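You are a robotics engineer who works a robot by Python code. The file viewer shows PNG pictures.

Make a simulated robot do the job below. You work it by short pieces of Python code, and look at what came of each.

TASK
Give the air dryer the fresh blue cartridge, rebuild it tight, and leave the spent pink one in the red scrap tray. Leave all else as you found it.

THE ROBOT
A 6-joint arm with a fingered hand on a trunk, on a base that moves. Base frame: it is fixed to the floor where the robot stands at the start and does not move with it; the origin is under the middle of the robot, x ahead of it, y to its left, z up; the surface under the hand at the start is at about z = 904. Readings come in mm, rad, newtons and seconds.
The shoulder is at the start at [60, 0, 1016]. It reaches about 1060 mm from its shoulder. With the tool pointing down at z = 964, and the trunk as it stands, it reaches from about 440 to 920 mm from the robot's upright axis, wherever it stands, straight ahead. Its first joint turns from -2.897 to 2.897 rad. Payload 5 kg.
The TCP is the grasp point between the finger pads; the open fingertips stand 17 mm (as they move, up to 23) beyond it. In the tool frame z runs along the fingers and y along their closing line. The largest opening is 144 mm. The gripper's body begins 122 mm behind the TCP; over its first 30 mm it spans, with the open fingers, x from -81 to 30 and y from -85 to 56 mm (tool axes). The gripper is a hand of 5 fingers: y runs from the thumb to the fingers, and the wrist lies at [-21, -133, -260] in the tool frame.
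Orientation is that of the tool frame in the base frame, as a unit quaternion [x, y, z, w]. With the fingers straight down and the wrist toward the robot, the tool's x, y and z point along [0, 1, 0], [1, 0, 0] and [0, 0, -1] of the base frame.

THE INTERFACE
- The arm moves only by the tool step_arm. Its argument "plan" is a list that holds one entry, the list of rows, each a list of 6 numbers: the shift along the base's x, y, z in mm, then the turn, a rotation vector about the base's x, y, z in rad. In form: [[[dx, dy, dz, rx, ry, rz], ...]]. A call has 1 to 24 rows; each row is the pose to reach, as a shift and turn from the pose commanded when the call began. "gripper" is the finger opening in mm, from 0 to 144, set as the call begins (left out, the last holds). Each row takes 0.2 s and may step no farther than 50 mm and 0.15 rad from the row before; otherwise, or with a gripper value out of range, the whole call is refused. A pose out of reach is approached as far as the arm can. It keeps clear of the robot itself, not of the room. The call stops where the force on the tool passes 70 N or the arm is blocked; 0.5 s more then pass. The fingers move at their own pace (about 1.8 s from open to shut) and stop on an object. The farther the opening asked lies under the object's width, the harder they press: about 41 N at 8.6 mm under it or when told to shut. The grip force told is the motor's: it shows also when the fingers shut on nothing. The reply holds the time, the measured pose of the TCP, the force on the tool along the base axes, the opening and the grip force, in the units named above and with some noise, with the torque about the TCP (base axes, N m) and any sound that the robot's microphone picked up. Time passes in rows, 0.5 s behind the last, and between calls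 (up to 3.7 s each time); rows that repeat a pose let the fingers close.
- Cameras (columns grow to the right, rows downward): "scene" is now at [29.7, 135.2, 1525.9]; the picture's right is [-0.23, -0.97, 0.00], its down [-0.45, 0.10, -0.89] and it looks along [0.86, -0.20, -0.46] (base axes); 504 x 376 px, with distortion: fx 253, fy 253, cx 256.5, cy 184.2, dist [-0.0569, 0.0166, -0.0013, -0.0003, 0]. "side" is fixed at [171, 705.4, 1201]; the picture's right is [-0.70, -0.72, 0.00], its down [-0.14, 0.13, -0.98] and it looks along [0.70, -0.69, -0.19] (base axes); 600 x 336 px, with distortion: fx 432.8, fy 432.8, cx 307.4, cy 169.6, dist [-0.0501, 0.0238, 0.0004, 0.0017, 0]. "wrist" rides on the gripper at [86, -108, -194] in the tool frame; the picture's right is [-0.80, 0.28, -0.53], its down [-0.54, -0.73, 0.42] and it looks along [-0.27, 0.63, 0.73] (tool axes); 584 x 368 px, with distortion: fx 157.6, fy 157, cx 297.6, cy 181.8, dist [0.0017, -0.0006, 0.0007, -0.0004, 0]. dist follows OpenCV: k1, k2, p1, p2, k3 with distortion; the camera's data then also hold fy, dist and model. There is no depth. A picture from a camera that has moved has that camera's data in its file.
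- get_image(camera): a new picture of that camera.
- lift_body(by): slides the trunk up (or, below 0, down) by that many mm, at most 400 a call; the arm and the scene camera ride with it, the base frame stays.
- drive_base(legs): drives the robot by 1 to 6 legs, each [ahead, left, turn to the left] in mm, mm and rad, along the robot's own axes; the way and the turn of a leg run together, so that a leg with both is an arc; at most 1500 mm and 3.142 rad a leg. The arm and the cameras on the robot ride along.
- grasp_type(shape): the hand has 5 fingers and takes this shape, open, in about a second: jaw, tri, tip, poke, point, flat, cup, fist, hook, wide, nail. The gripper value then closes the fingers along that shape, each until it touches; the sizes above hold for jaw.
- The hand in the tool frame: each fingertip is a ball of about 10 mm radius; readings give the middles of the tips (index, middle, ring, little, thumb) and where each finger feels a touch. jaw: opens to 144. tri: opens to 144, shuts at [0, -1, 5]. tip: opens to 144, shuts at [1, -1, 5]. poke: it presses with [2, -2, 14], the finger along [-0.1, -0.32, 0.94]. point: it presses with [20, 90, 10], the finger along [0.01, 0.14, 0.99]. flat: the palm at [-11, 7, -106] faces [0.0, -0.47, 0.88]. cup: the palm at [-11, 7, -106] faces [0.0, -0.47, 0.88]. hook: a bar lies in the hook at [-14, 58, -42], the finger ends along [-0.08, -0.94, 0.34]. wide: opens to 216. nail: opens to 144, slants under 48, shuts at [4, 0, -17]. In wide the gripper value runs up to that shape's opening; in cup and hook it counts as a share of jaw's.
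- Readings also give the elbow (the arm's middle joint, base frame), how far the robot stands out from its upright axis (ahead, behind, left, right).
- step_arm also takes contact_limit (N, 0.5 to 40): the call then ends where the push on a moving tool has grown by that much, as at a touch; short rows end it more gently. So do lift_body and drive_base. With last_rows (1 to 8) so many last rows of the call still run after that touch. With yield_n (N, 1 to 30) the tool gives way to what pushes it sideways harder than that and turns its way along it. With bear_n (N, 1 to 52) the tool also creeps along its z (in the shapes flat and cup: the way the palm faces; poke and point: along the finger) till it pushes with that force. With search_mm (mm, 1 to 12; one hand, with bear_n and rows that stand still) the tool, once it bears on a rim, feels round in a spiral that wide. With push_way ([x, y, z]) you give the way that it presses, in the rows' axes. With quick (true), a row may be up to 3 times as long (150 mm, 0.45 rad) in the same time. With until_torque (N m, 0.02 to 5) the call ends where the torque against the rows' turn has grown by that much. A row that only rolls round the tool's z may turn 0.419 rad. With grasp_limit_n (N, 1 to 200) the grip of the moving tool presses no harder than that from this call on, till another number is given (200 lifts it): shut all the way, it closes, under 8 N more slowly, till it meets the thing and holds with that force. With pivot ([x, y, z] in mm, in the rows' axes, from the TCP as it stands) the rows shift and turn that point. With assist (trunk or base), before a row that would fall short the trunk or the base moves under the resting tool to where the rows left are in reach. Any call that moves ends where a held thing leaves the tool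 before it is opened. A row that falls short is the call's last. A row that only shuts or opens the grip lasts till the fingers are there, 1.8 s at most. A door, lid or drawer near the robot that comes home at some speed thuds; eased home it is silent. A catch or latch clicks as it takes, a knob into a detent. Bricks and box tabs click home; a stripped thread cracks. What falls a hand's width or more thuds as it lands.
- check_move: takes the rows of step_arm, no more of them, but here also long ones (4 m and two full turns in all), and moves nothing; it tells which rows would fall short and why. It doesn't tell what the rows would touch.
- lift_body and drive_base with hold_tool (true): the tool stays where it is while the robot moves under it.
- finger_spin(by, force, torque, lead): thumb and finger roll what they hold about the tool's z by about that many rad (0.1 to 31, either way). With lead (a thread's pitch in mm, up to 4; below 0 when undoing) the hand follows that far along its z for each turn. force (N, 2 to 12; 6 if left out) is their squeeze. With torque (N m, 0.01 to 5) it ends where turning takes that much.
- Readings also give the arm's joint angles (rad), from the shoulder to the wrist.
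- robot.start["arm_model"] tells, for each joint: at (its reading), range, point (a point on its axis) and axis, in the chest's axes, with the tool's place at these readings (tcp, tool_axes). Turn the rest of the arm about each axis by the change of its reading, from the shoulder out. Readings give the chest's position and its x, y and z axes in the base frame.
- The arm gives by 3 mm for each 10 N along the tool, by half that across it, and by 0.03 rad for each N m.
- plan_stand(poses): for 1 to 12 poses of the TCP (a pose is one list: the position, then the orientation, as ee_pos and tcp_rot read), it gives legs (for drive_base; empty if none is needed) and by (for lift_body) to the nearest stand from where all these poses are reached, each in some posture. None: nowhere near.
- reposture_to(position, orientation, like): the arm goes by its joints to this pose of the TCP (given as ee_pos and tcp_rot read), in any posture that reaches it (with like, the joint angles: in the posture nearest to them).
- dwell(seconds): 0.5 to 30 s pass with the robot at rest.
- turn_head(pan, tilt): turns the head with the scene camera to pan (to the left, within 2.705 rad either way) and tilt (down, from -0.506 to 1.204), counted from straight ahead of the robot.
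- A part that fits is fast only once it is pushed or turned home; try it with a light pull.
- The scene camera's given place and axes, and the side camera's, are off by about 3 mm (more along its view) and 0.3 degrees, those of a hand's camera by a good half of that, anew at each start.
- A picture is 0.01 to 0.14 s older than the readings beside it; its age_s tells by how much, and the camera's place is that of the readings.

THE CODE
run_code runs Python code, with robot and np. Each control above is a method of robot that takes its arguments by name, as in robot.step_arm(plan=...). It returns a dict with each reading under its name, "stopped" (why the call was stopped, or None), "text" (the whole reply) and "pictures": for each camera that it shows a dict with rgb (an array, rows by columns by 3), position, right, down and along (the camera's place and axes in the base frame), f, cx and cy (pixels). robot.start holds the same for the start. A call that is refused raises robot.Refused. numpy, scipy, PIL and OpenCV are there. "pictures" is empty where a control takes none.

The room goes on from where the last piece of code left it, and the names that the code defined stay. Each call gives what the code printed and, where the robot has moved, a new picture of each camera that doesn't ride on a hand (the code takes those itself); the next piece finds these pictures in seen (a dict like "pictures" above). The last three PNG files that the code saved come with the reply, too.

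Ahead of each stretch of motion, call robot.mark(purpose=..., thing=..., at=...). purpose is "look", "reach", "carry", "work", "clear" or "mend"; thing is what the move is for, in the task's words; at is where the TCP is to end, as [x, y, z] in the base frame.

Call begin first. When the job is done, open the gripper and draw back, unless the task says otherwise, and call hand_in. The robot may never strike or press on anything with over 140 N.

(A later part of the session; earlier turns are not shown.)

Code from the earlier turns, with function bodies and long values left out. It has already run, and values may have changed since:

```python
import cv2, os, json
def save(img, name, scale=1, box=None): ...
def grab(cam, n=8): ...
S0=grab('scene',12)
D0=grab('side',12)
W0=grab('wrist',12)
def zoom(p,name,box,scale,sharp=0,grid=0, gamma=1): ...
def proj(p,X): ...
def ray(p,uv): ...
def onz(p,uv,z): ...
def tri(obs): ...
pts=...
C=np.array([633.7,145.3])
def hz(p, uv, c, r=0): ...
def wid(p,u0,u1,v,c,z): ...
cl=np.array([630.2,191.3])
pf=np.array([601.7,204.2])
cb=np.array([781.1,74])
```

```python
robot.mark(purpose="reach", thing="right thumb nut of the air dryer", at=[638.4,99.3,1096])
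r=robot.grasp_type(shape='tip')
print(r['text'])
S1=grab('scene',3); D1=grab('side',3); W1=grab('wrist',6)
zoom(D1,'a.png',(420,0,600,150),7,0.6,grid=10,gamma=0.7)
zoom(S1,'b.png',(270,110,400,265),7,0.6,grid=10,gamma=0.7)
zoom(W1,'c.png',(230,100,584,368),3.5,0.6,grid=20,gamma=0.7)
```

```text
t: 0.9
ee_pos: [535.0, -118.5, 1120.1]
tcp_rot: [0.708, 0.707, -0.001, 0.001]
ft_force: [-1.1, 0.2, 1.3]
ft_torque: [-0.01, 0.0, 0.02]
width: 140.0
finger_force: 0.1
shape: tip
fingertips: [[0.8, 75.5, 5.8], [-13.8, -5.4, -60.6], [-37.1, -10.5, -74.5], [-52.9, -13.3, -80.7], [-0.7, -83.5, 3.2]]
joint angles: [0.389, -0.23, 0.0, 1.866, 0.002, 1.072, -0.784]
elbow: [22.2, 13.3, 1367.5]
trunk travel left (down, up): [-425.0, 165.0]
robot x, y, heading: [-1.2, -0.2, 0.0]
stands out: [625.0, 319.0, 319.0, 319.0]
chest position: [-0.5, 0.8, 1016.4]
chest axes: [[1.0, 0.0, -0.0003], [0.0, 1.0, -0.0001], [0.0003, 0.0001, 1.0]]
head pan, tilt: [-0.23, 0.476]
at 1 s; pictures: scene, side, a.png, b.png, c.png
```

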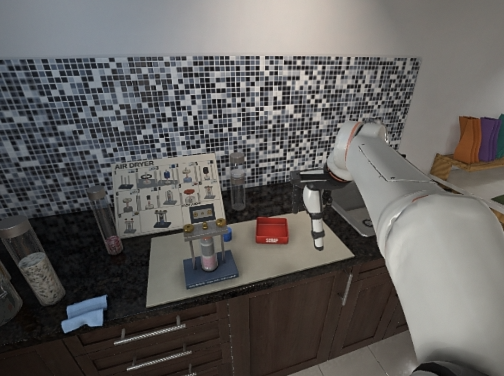

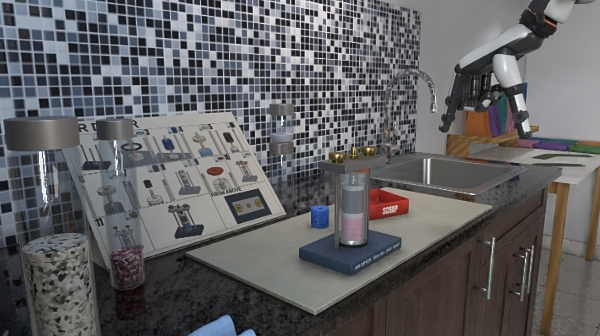

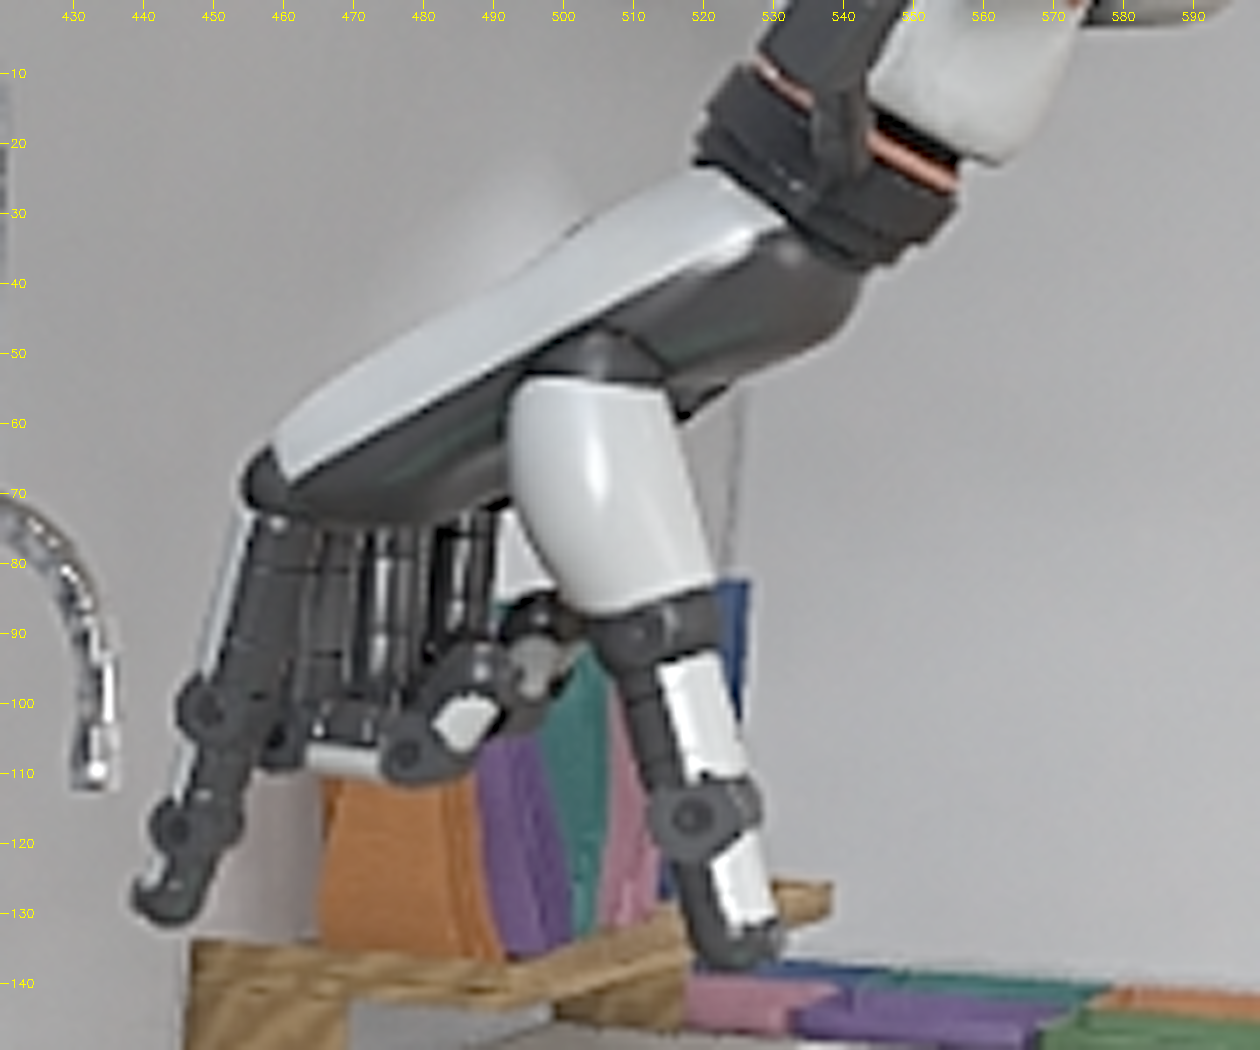

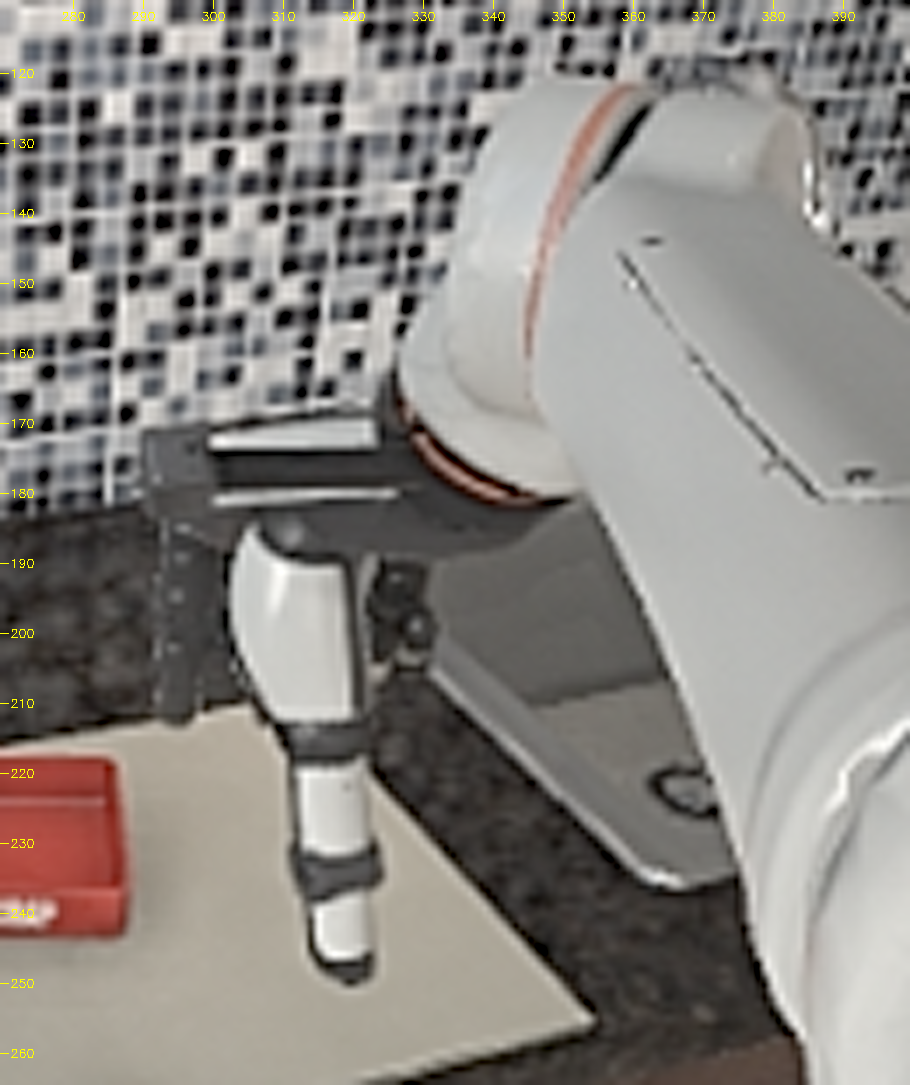

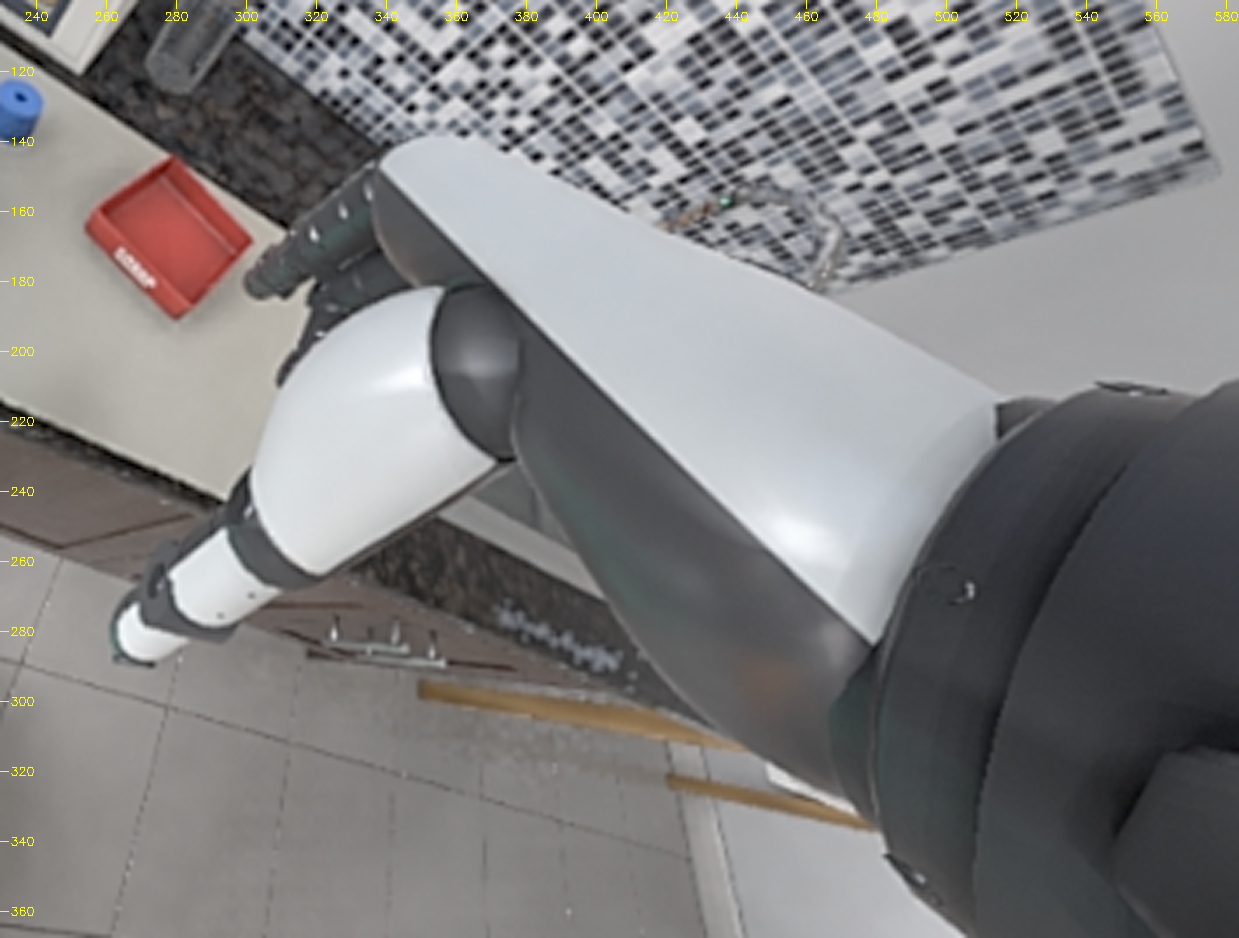

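```python
from scipy.spatial.transform import Rotation as Rot, Slerp
LAST=[r]
R0=Rot.from_matrix(np.array([[0,1,0],[1,0,0],[0,0,-1.]]).T)
def ori(yaw,tilt=0,roll=0):
    # yaw about base z (deg), tilt about tool y (deg; + moves the hand to the little-finger side), roll about tool x
    return Rot.from_euler('z',yaw,degrees=True)*R0*Rot.from_euler('y',tilt,degrees=True)*Rot.from_euler('x',roll,degrees=True)
def cur():
    r=LAST[-1]; return np.array(r['ee_pos'],float),Rot.from_quat(r['tcp_rot'])
def show(r,full=False):
    if full: print(r['text']); return
    keep=[l for l in r['text'].split('\n') if not l.startswith(('elbow','trunk travel','robot x','stands out','chest','head pan','shape'))]
    print(' | '.join(keep))
def do(name,quiet=False,**kw):
    r=getattr(robot,name)(**kw)
    if 'ee_pos' in r: LAST.append(r)
    if not quiet: show(r)
    return r
def path_rows(wps,step=35,rad=30,rstep=0.12,start=None,minrows=2):
    p0,q0=start if start else cur()
    P=[p0]+[np.array(w[0],float) for w in wps]; Q=[q0]
    for w in wps: Q.append(w[1] if len(w)>1 and w[1] is not None else Q[-1])
    k=step/rstep
    V=np.array([np.r_[p,k*(q*q0.inv()).as_rotvec()] for p,q in zip(P,Q)])
    pts=[V[0]]
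    for i in range(1,len(V)-1):
        a=V[i-1]-V[i]; b=V[i+1]-V[i]; la=np.linalg.norm(a); lb=np.linalg.norm(b)
        ri=wps[i-1][2] if len(wps[i-1])>2 else rad
        d=min(ri,la*(1 if i==1 else .5),lb*(1 if i==len(V)-2 else .5))
        A=V[i]+a/max(la,1e-9)*d; B=V[i]+b/max(lb,1e-9)*d
        for t in np.linspace(0,1,12): pts.append((1-t)**2*A+2*t*(1-t)*V[i]+t*t*B)
    pts.append(V[-1]); pts=np.array(pts)
    dd=np.diff(pts,axis=0); s=np.r_[0,np.cumsum(np.maximum(np.linalg.norm(dd[:,:3],axis=1),np.linalg.norm(dd[:,3:],axis=1))+1e-9)]
    for n in range(minrows,200):
        t=(np.arange(n)+0.5); w=np.minimum(1,np.minimum(t/2.5,(n-t)/3.0)); w=w/w.sum()*s[-1]
        if w.max()<=step: break
    ss=np.cumsum(w)
    out=np.array([np.interp(ss,s,pts[:,j]) for j in range(6)]).T
    out[:,:3]-=p0; out[:,3:]/=k
    return out
def go(wps,step=35,rad=30,rstep=0.12,hold=0,quiet=False,minrows=2,**kw):
    rows=path_rows(wps,step,rad,rstep,minrows=minrows)
    rows=np.vstack([rows]+[rows[-1:]]*hold)
    assert len(rows)<=24,len(rows)
    return do('step_arm',quiet=quiet,plan=[np.round(rows,4).tolist()],**kw)
print(r['ee_pos'],r['tcp_rot'])
print(ori(5).as_matrix(), ori(0,30).as_matrix())
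YAW=5.0
nutR=np.array([638.4,99.3]); nutL=np.array([630.2,191.3])
go([([600,20,1142],ori(YAW)),([*nutR,1142],ori(YAW),15),([*nutR,1122],ori(YAW))],gripper=48,rad=60)
S2=grab('scene',3); D2=grab('side',3); W2=grab('wrist',8)
zoom(D2,'a.png',(310,20,470,190),7,0.6,grid=10,gamma=0.7)
zoom(S2,'b.png',(170,120,300,265),7,0.6,grid=10,gamma=0.7)
zoom(W2,'c.png',(180,130,380,300),6,0.6,grid=10,gamma=0.7)
```

```text
[535.0, -118.5, 1120.1] [0.708, 0.707, -0.001, 0.001]
[[-0.09  1.    0.  ]
 [ 1.    0.09  0.  ]
 [ 0.    0.   -1.  ]] [[ 0.    1.    0.  ]
 [ 0.87  0.    0.5 ]
 [ 0.5   0.   -0.87]]
t: 4.2 | ee_pos: [638.6, 98.0, 1125.1] | tcp_rot: [0.675, 0.737, 0.0, -0.003] | ft_force: [-0.1, -0.2, -0.9] | ft_torque: [0.0, 0.0, 0.03] | width: 48.1 | finger_force: 0.1 | fingertips: [[-0.6, 33.8, 6.3], [-12.7, -4.9, -66.5], [-34.8, -9.7, -78.8], [-50.6, -11.4, -88.1], [0.0, -35.6, 4.5]] | joint angles: [-0.14, 0.003, 0.0, 1.625, -0.305, 1.018, -0.204] | joints allow a turn about the tool's z of: [1.92, -1.92]
at 4 s; pictures: scene, side, a.png, b.png, c.png
```

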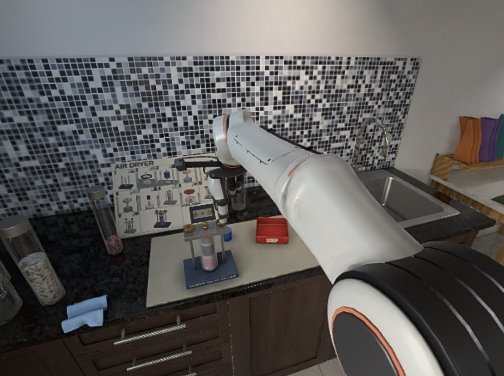

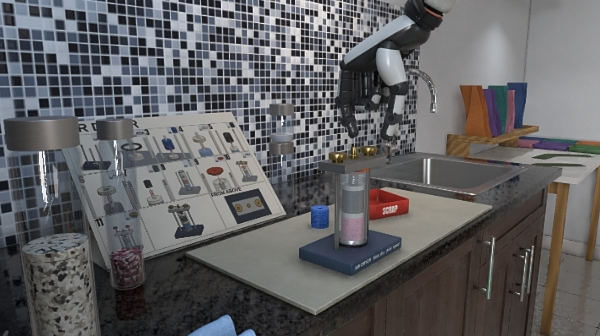

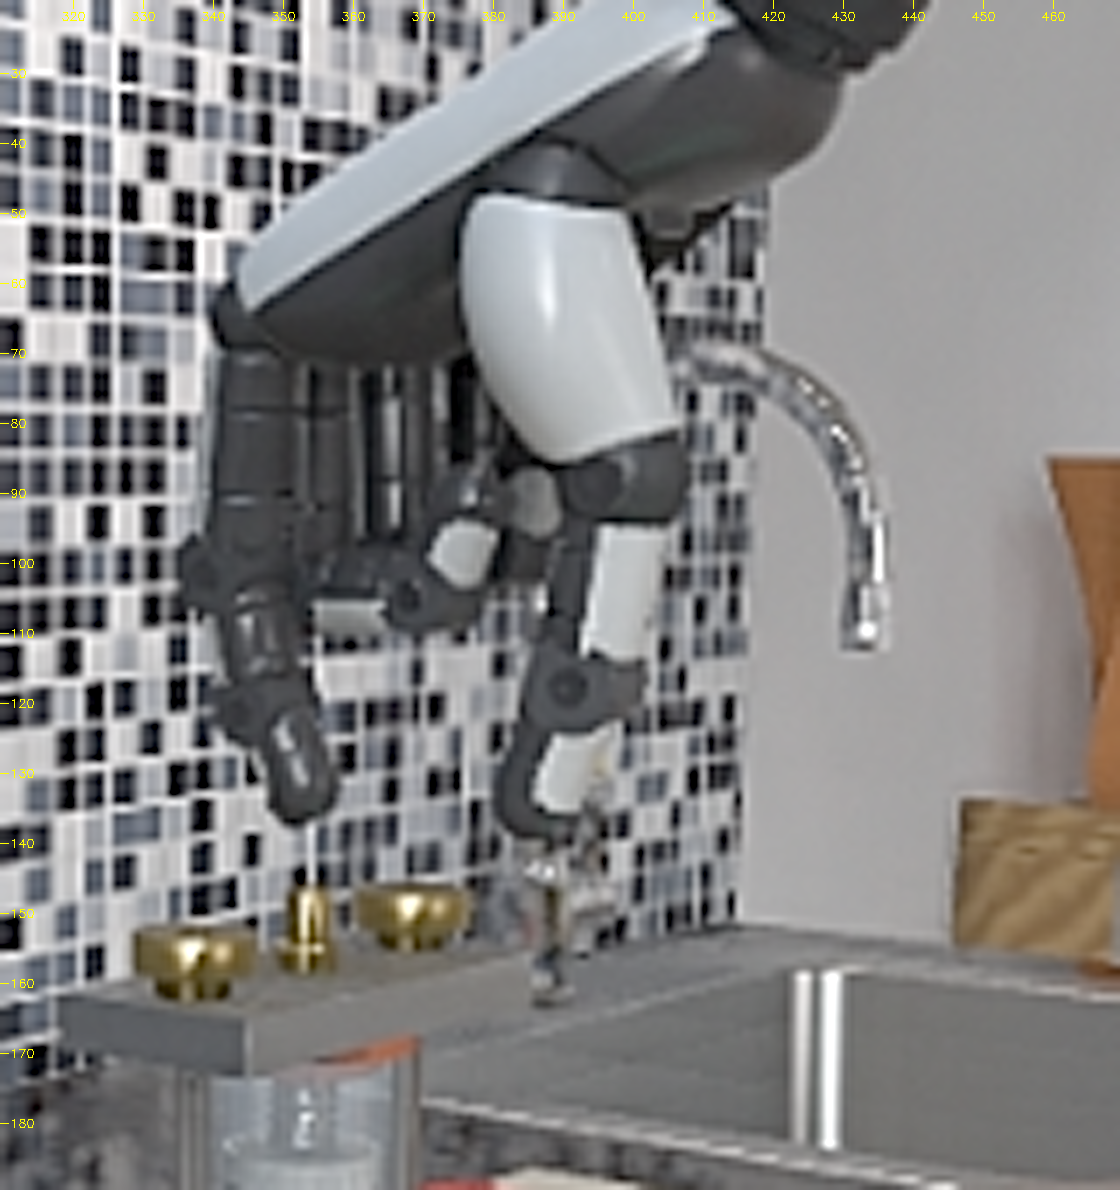

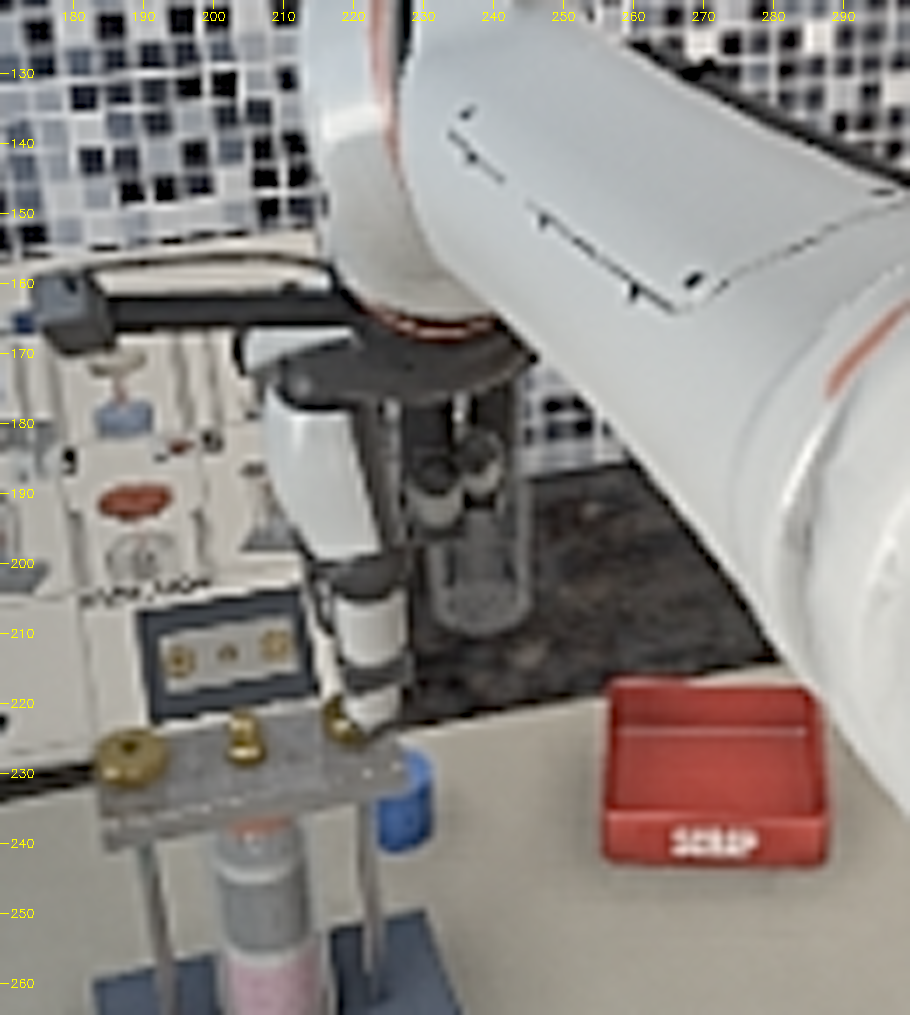

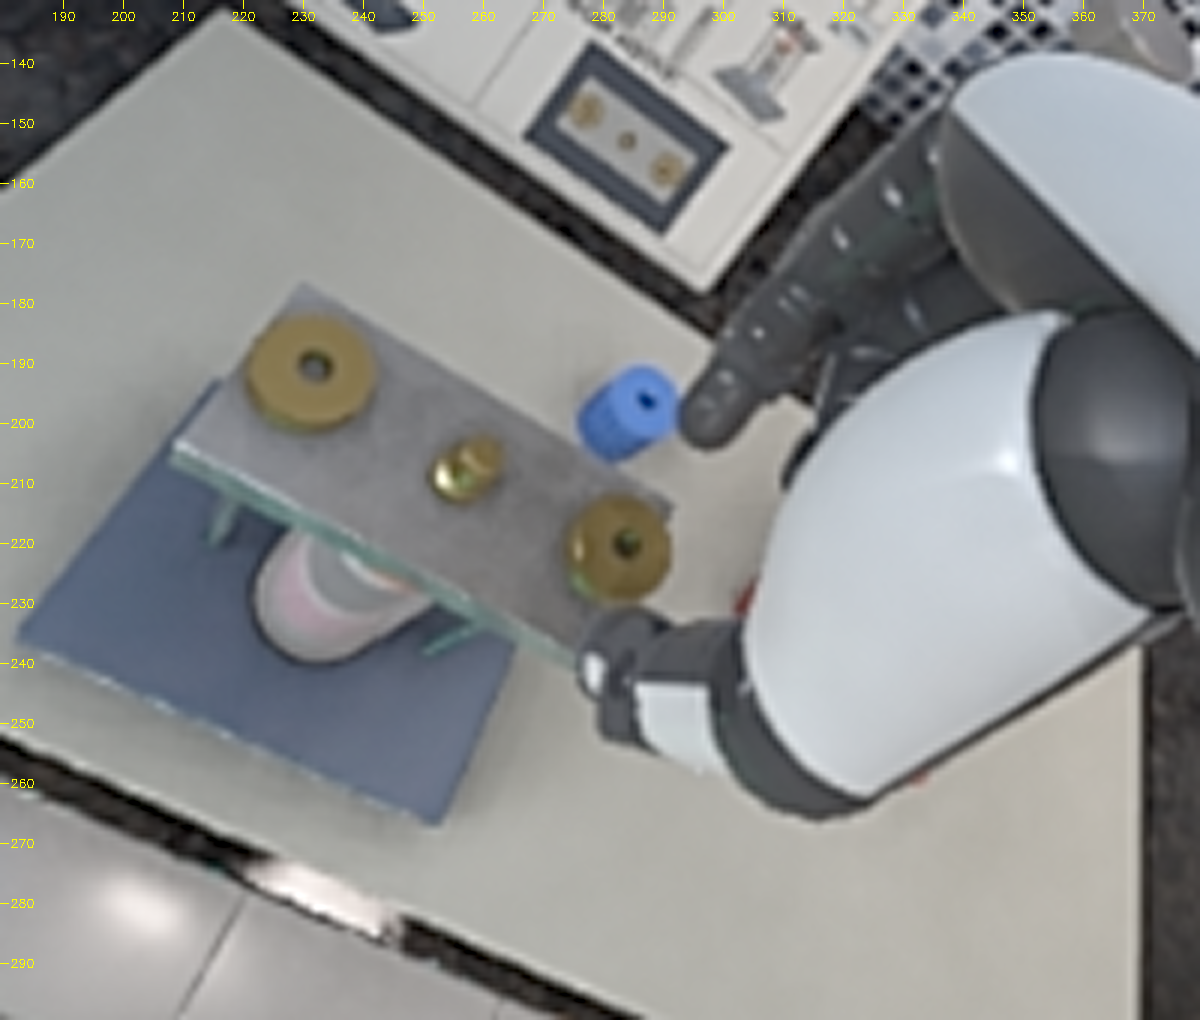

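```python
from scipy.optimize import least_squares
print(LAST[-1]['chest position'], W2['position'])
pts['nutL'].append((W2,(232.17,190.67))); pts['nutR'].append((W2,(284.0,220.0))); pts['nip'].append((W2,(260.0,205.2)))
pts['pFL'].append((W2,(208.3,203.3))); pts['bFL'].append((W2,(182.3,234.8))); pts['bFR'].append((W2,(252.8,267.2))); pts['blue'].append((W2,(287.2,196.3)))
pts['pBL']=[(D0,(317.5,161.6)),(W2,(230,176.5))]; pts['pBR']=[(W0,(213.9,107)),(W2,(292.2,213.7))]
pts['mBL']=[(S0,(150.8,237.3)),(D0,(185.5,252)),(W2,(217.2,130.8)),(W0,(157,63.8))]
pts['mFL']=[(S0,(145.3,306.3)),(D0,(315.2,310.3)),(W0,(23.5,119.5))]
pts['mFR']=[(S0,(354.6,255)),(D0,(492,205.5))]
pts['board']=[(S0,(225.8,222.5)),(D0,(286,213.5)),(W0,(252.5,120.5)),(W2,(297.2,178.2))]
pts['tFR']=[(S0,(287.5,236.3)),(W0,(284.7,187)),(D0,(408,198.3))]
def kind(p): return {253.0:0,432.8:1,157.6:2}[round(p['f'],1)]
def corr(p,x=None):
    x=CAL if x is None else x
    c=x[6*kind(p):6*kind(p)+6]
    M=np.array([p['right'],p['down'],p['along']]).T
    U,_,Vt=np.linalg.svd(M); M=U@Vt
    q=dict(p); q['position']=p['position']+M@c[:3]; M2=M@Rot.from_rotvec(c[3:]).as_matrix()
    q['right'],q['down'],q['along']=M2.T; return q
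def t2b(r,X): return np.array(r['ee_pos'])+Rot.from_quat(r['tcp_rot']).apply(X)
r1=LAST[0]; r2=LAST[1]
known=[(W2,(297.8,199.2),t2b(r2,r2['fingertips'][0]),1.0),(D2,(352.8,132.4),t2b(r2,r2['fingertips'][0]),1.0),(D2,(385.8,133.5),t2b(r2,r2['fingertips'][4]),1.5),
       (D1,(443.3,127.3),t2b(r1,r1['fingertips'][0]),1.0),(D1,(524,132.5),t2b(r1,r1['fingertips'][4]),1.5)]
def BA():
    names=list(pts); X0=np.array([tri(pts[n])[0] for n in names])
    sig=np.array([2.5,2.5,4,.005,.005,.005]*2+[1.3,1.3,2,.003,.003,.003])
    def res(v):
        x=v[:18]; X=v[18:].reshape(-1,3); out=[x/sig]; cache={}
        def cc(p):
            if id(p) not in cache: cache[id(p)]=corr(p,x)
            return cache[id(p)]
        for n,Xi in zip(names,X):
            s=0.25 if n in('nutL','nutR','nip','blue') or n.startswith('h_') else 0.5
            for p,uv in pts[n]: out.append((proj(cc(p),Xi)[0]-uv)/s)
        for p,uv,Xk,s in known: out.append((proj(cc(p),Xk)[0]-uv)/s)
        return np.concatenate(out)
    s=least_squares(res,np.r_[np.zeros(18),X0.ravel()],loss='soft_l1',x_scale=np.r_[sig,np.ones(X0.size)])
    return s.x[:18],dict(zip(names,s.x[18:].reshape(-1,3)))
CAL,PT=BA()
print((CAL*np.array([1,1,1,57.3,57.3,57.3]*3)).reshape(3,6))
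for n in PT: print(n,PT[n],[np.round(proj(corr(p),PT[n])[0]-uv,1).tolist() for p,uv in pts[n]])
for p,uv,Xk,s in known: print(proj(corr(p),Xk)[0]-uv)
```

```text
[-0.1, 1.3, 1016.4] [ 522.5  173.2 1319.4]
[[ 1.34  0.45 -0.42 -0.1   0.02 -0.12]
 [ 0.32 -0.09 -2.59  0.01 -0.02  0.02]
 [ 1.5  -0.1  -0.69  0.12  0.01 -0.37]]
nutL [ 629.12  190.4  1094.77] [[0.2, 0.0], [-0.0, -0.1], [-0.1, 0.2], [0.0, -0.2]]
nutR [ 637.94   98.73 1095.1 ] [[-0.0, 0.0], [-0.3, -0.2], [0.0, 0.1], [-0.1, 0.1]]
nip [ 633.11  144.87 1099.69] [[-0.3, -0.2], [0.1, 0.1], [-0.1, 0.1], [0.2, -0.0]]
pFL [ 600.88  203.67 1079.31] [[0.1, -0.0], [0.1, 0.9], [-0.3, -0.3], [0.7, -0.0]]
pFR [ 613.28   81.08 1078.74] [[0.3, 0.3], [-0.1, -0.1], [-0.0, -0.0]]
bBL [679.75 229.09 928.23] [[-0.1, 0.2], [0.1, 0.0], [0.1, -0.2]]
bFL [572.28 218.75 927.78] [[-0.1, 0.3], [0.4, 0.1], [-0.0, -0.4], [0.2, -0.2]]
bFR [585.94  60.37 928.36] [[-0.1, 0.2], [0.5, 0.1], [0.2, -1.3], [-0.0, -0.1]]
bBR [692.99  70.27 930.12] [[-0.0, -0.0], [0.0, 0.0]]
bFLb [573.07 218.78 909.37] [[0.0, 0.1], [-0.0, -0.0]]
blue [781.21  74.12 947.9 ] [[-0.1, 0.0], [-0.1, -0.1], [0.1, 0.1]]
pBL [ 654.98  209.17 1078.3 ] [[0.2, 0.1], [0.0, -0.3]]
pBR [ 665.05   85.46 1080.07] [[0.2, -0.1], [-0.2, 0.1]]
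mBL [846.02 353.65 907.81] [[-0.2, 0.6], [-0.2, -0.4], [-0.2, 0.3], [0.2, 0.1]]
mFL [541.19 329.82 905.7 ] [[0.5, -0.3], [-0.2, 0.0], [-0.2, 0.3]]
mFR [ 590.19 -349.2   906.39] [[0.1, 0.2], [-0.1, -0.1]]
board [899.44  63.56 905.81] [[-0.6, -2.0], [0.2, 0.2], [0.2, -0.1], [-0.1, 0.2]]
tFR [ 701.12 -138.53  943.05] [[0.0, -0.1], [-0.0, 0.0], [0.0, 0.0]]
[ 0.67 -0.35]
[ 0.11 -1.08]
[ 0.39 -0.56]
[0.38 0.72]
[-0.23  0.38]
at 4 s; pictures: none, as the robot has not moved
```

```python
nutR=np.array([637.9,98.7]); nutL=np.array([629.1,190.4]); C=(nutR+nutL)/2; YAW=5.5
rows=[[0,-0.1,-8,0,0,0],[0.2,-0.2,-16,0,0,0],[0.3,-0.3,-22,0,0,0],[0.3,-0.3,-24.5,0,0,0]]
r=do('step_arm',plan=[rows],contact_limit=6)
D3=grab('side',3); W3=grab('wrist',6)
zoom(D3,'a.png',(320,100,410,180),12,0.6,grid=10,gamma=0.7)
zoom(W3,'c.png',(240,170,340,270),10,0.6,grid=10,gamma=0.7)
```

```text
t: 5.6 | ee_pos: [638.0, 97.5, 1098.0] | tcp_rot: [0.675, 0.737, 0.0, -0.003] | ft_force: [-0.8, -0.5, -1.0] | ft_torque: [0.0, 0.02, 0.0] | width: 48.1 | finger_force: 0.1 | fingertips: [[-0.6, 33.8, 6.3], [-12.7, -4.9, -66.5], [-34.8, -9.7, -78.8], [-50.6, -11.4, -88.1], [0.0, -35.6, 4.5]] | joint angles: [-0.14, 0.003, 0.0, 1.686, -0.286, 0.946, -0.18] | joints allow a turn about the tool's z of: [1.92, -1.92]
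at 6 s; pictures: scene, side, a.png, c.png
```

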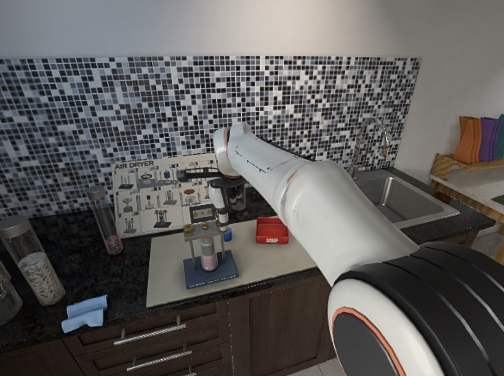

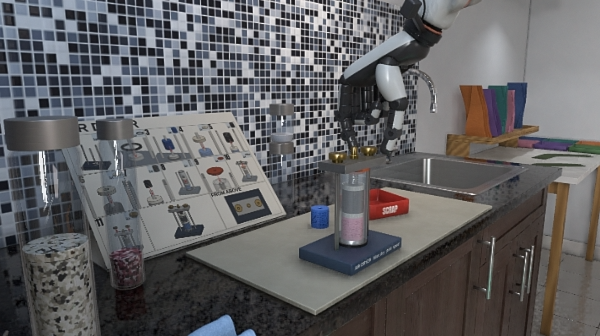

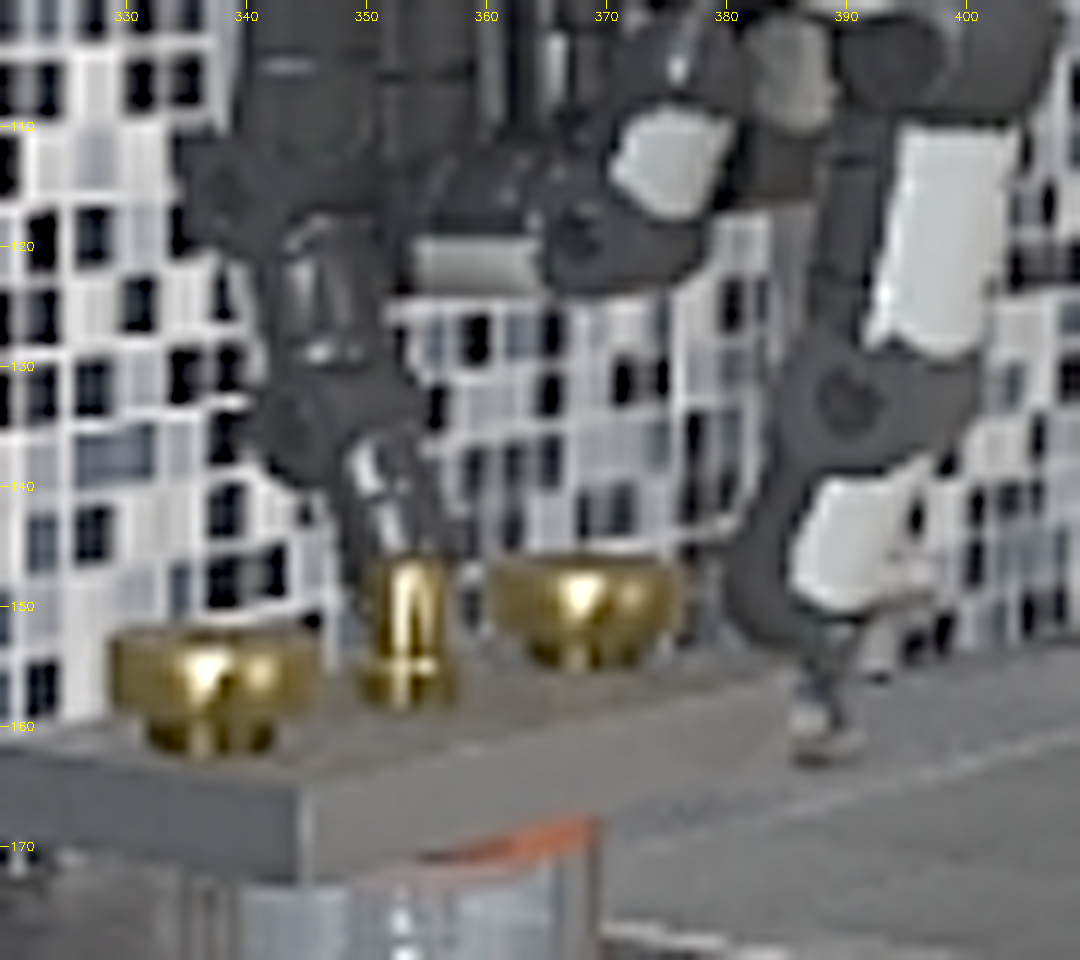

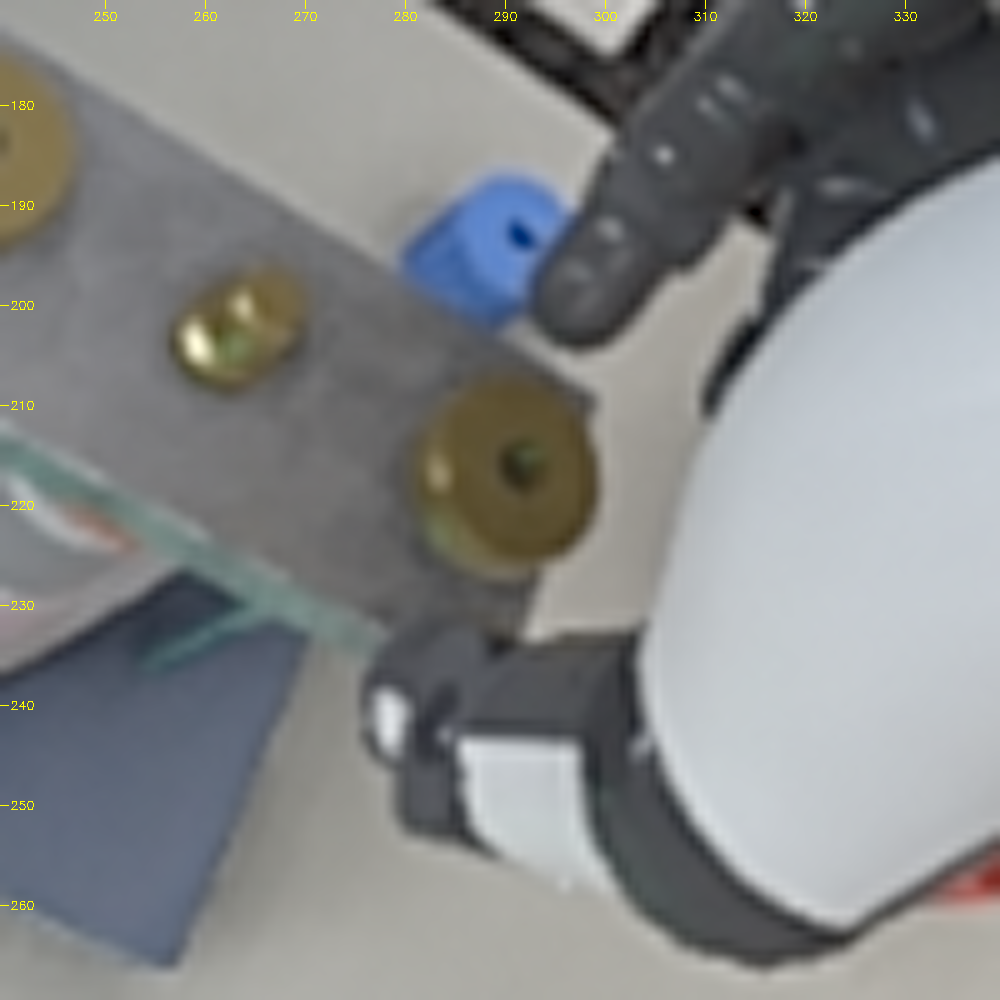

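```python
pts['nutR'].append((W3,(291.7,216.1))); pts['blue'].append((W3,(291.1,192.6)))
CAL,PT=BA(); print(PT['nutR'],PT['nutL'],PT['blue'])
r=do('step_arm',plan=[[[0.7,1.4,-0.8,0,0,0]]],gripper=38)
robot.mark(purpose="work", thing="undo the right thumb nut", at=[638.6,98.9,1108])
r=do('finger_spin',by=-6.3,force=10,lead=-1.25)
D4=grab('side',3); W4=grab('wrist',6)
zoom(D4,'a.png',(320,100,410,180),12,0.6,grid=10,gamma=0.7)
zoom(W4,'c.png',(240,170,340,270),10,0.6,grid=10,gamma=0.7)
```

```text
[ 637.9    98.67 1094.79] [ 629.21  190.32 1094.54] [781.53  74.24 947.34]
t: 6.2 | ee_pos: [639.4, 99.2, 1099.3] | tcp_rot: [0.675, 0.737, 0.0, -0.003] | ft_force: [-0.5, 0.3, -0.3] | ft_torque: [0.0, 0.01, 0.0] | width: 43.2 | finger_force: 0.0 | fingertips: [[0.9, 28.1, 4.6], [-11.0, -5.7, -67.9], [-34.8, -9.7, -78.8], [-52.1, -11.9, -87.8], [1.9, -29.0, 3.0]] | joint angles: [-0.143, 0.007, 0.0, 1.684, -0.29, 0.944, -0.175] | joints allow a turn about the tool's z of: [1.92, -1.92]
t: 7.2 | ee_pos: [639.1, 99.2, 1099.1] | tcp_rot: [0.675, 0.737, 0.0, -0.003] | ft_force: [0.2, 0.3, 0.2] | ft_torque: [0.01, -0.03, -0.03] | width: 31.6 | finger_force: 9.9 | fingertips: [[1.2, 21.8, 4.9], [-13.0, -5.4, -70.6], [-35.1, -8.4, -81.8], [-51.8, -10.9, -91.9], [0.2, -24.3, 2.4]] | touch: [[-1.0, 13.6, 5.0], -, -, -, [-0.9, -16.3, 3.4]] | joint angles: [-0.143, 0.005, 0.0, 1.684, -0.29, 0.944, -0.175] | fingers rolled: 0.0 | strokes: 0 | stopped: the grip shut on nothing
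at 7 s; pictures: scene, side, a.png, c.png
```

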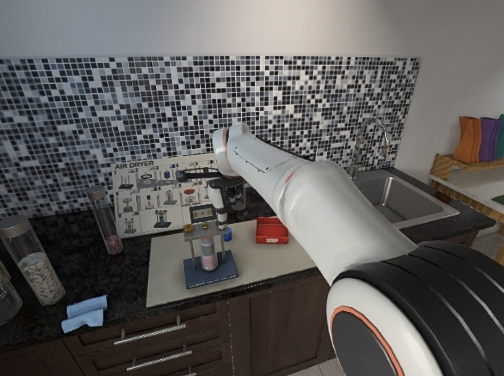

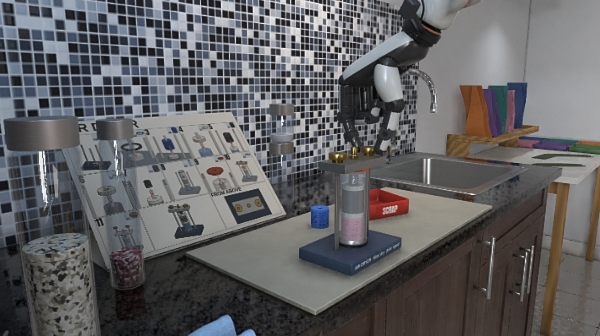

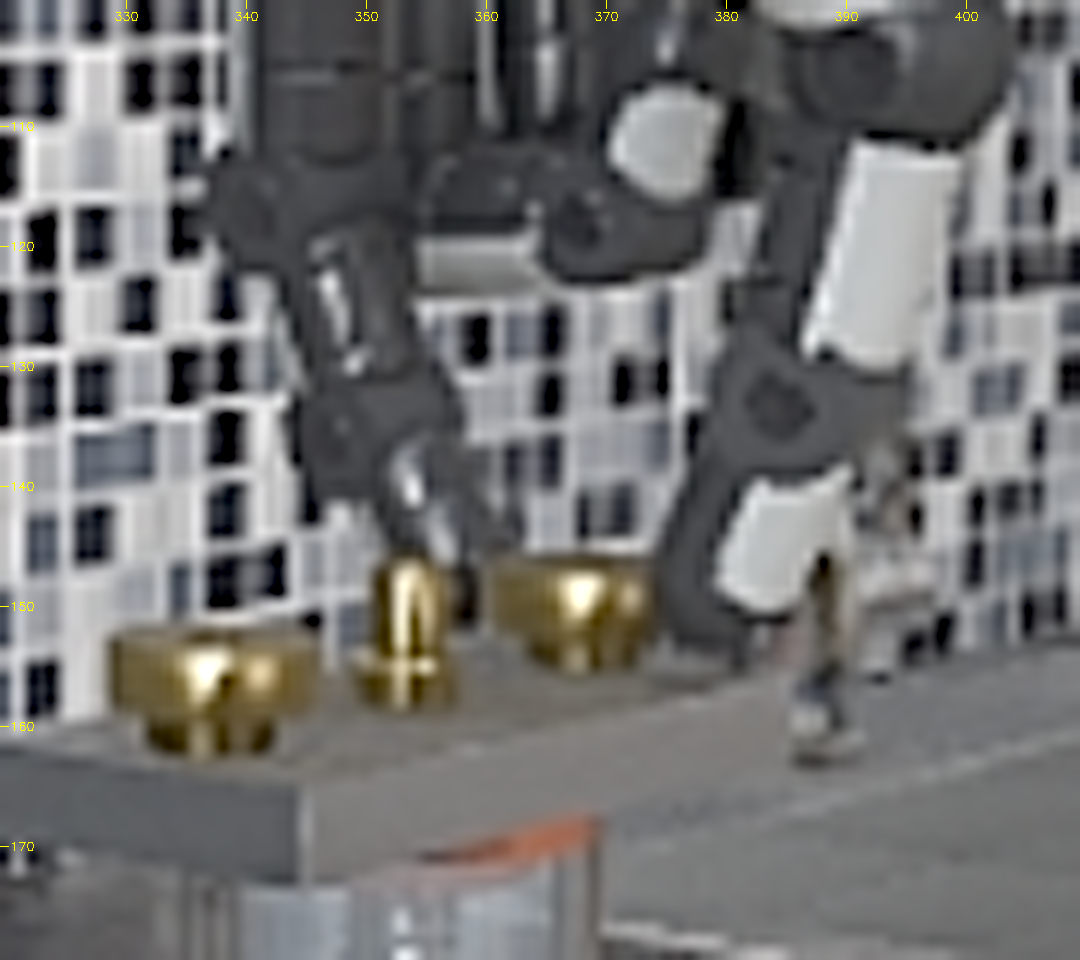

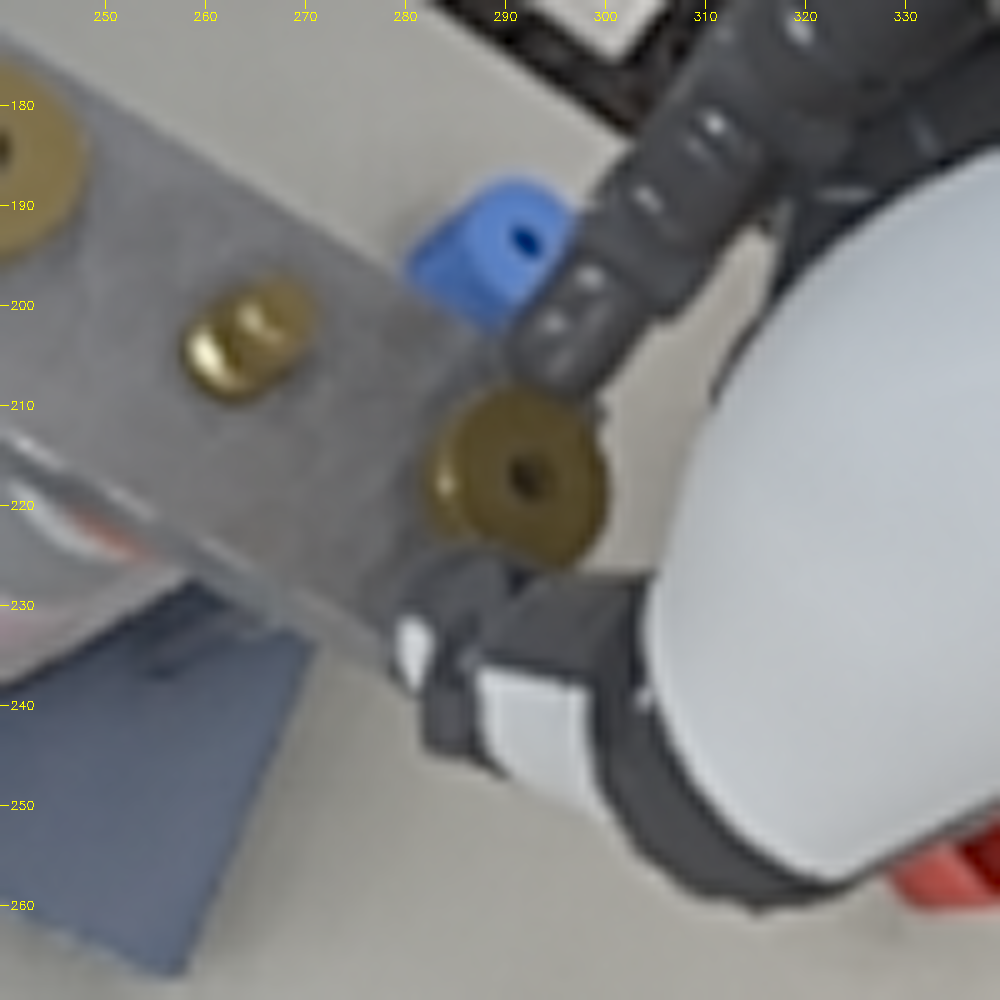

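```python
r=do('step_arm',plan=[[[0,0,0,0,0,0],[0,-0.3,-2,0,0,0],[0,-0.5,-3.5,0,0,0]]],gripper=36,contact_limit=6)
print(r['chest position'])
r=do('finger_spin',by=-6.3,force=10,lead=-1.25)
D4=grab('side',3); W4=grab('wrist',6)
zoom(D4,'a.png',(320,100,410,180),12,0.6,grid=10,gamma=0.7)
zoom(W4,'c.png',(240,170,340,270),10,0.6,grid=10,gamma=0.7)
```

```text
t: 8.4 | ee_pos: [639.4, 99.9, 1097.0] | tcp_rot: [0.676, 0.737, 0.002, -0.003] | ft_force: [1.3, -0.4, 3.2] | ft_torque: [0.04, -0.06, -0.02] | width: 35.2 | finger_force: 0.1 | fingertips: [[1.3, 23.6, 5.3], [-12.0, -5.2, -70.8], [-34.7, -9.4, -81.8], [-51.2, -10.9, -91.5], [0.0, -26.3, 4.1]] | touch: [[5.3, 24.7, 16.7], -, -, -, -] | joint angles: [-0.143, 0.003, 0.0, 1.691, -0.286, 0.934, -0.173] | joints allow a turn about the tool's z of: [1.92, -1.92]
[-0.2, 1.2, 1016.4]
t: 70.2 | ee_pos: [642.9, 98.9, 1111.4] | tcp_rot: [0.945, 0.326, -0.011, -0.001] | ft_force: [0.4, -1.3, 0.2] | mean force: [0.97, -1.17, 0.47] | ft_torque: [-0.04, -0.06, -0.07] | width: 0.4 | finger_force: 9.7 | fingertips: [[2.5, 10.7, 6.5], [-12.8, -4.1, -83.0], [-35.8, -7.2, -93.4], [-52.1, -8.0, -99.7], [0.3, -13.6, 3.5]] | touch: [[0.5, 13.2, 17.2], -, -, -, [-3.1, -17.3, 16.8]] | joint angles: [-0.374, 0.209, 0.0, 1.408, -1.122, 1.646, 0.855] | fingers rolled: -5.323 | strokes: 6 | stopped: the grip shut on nothing
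at 70 s; pictures: scene, side, a.png, c.png
```

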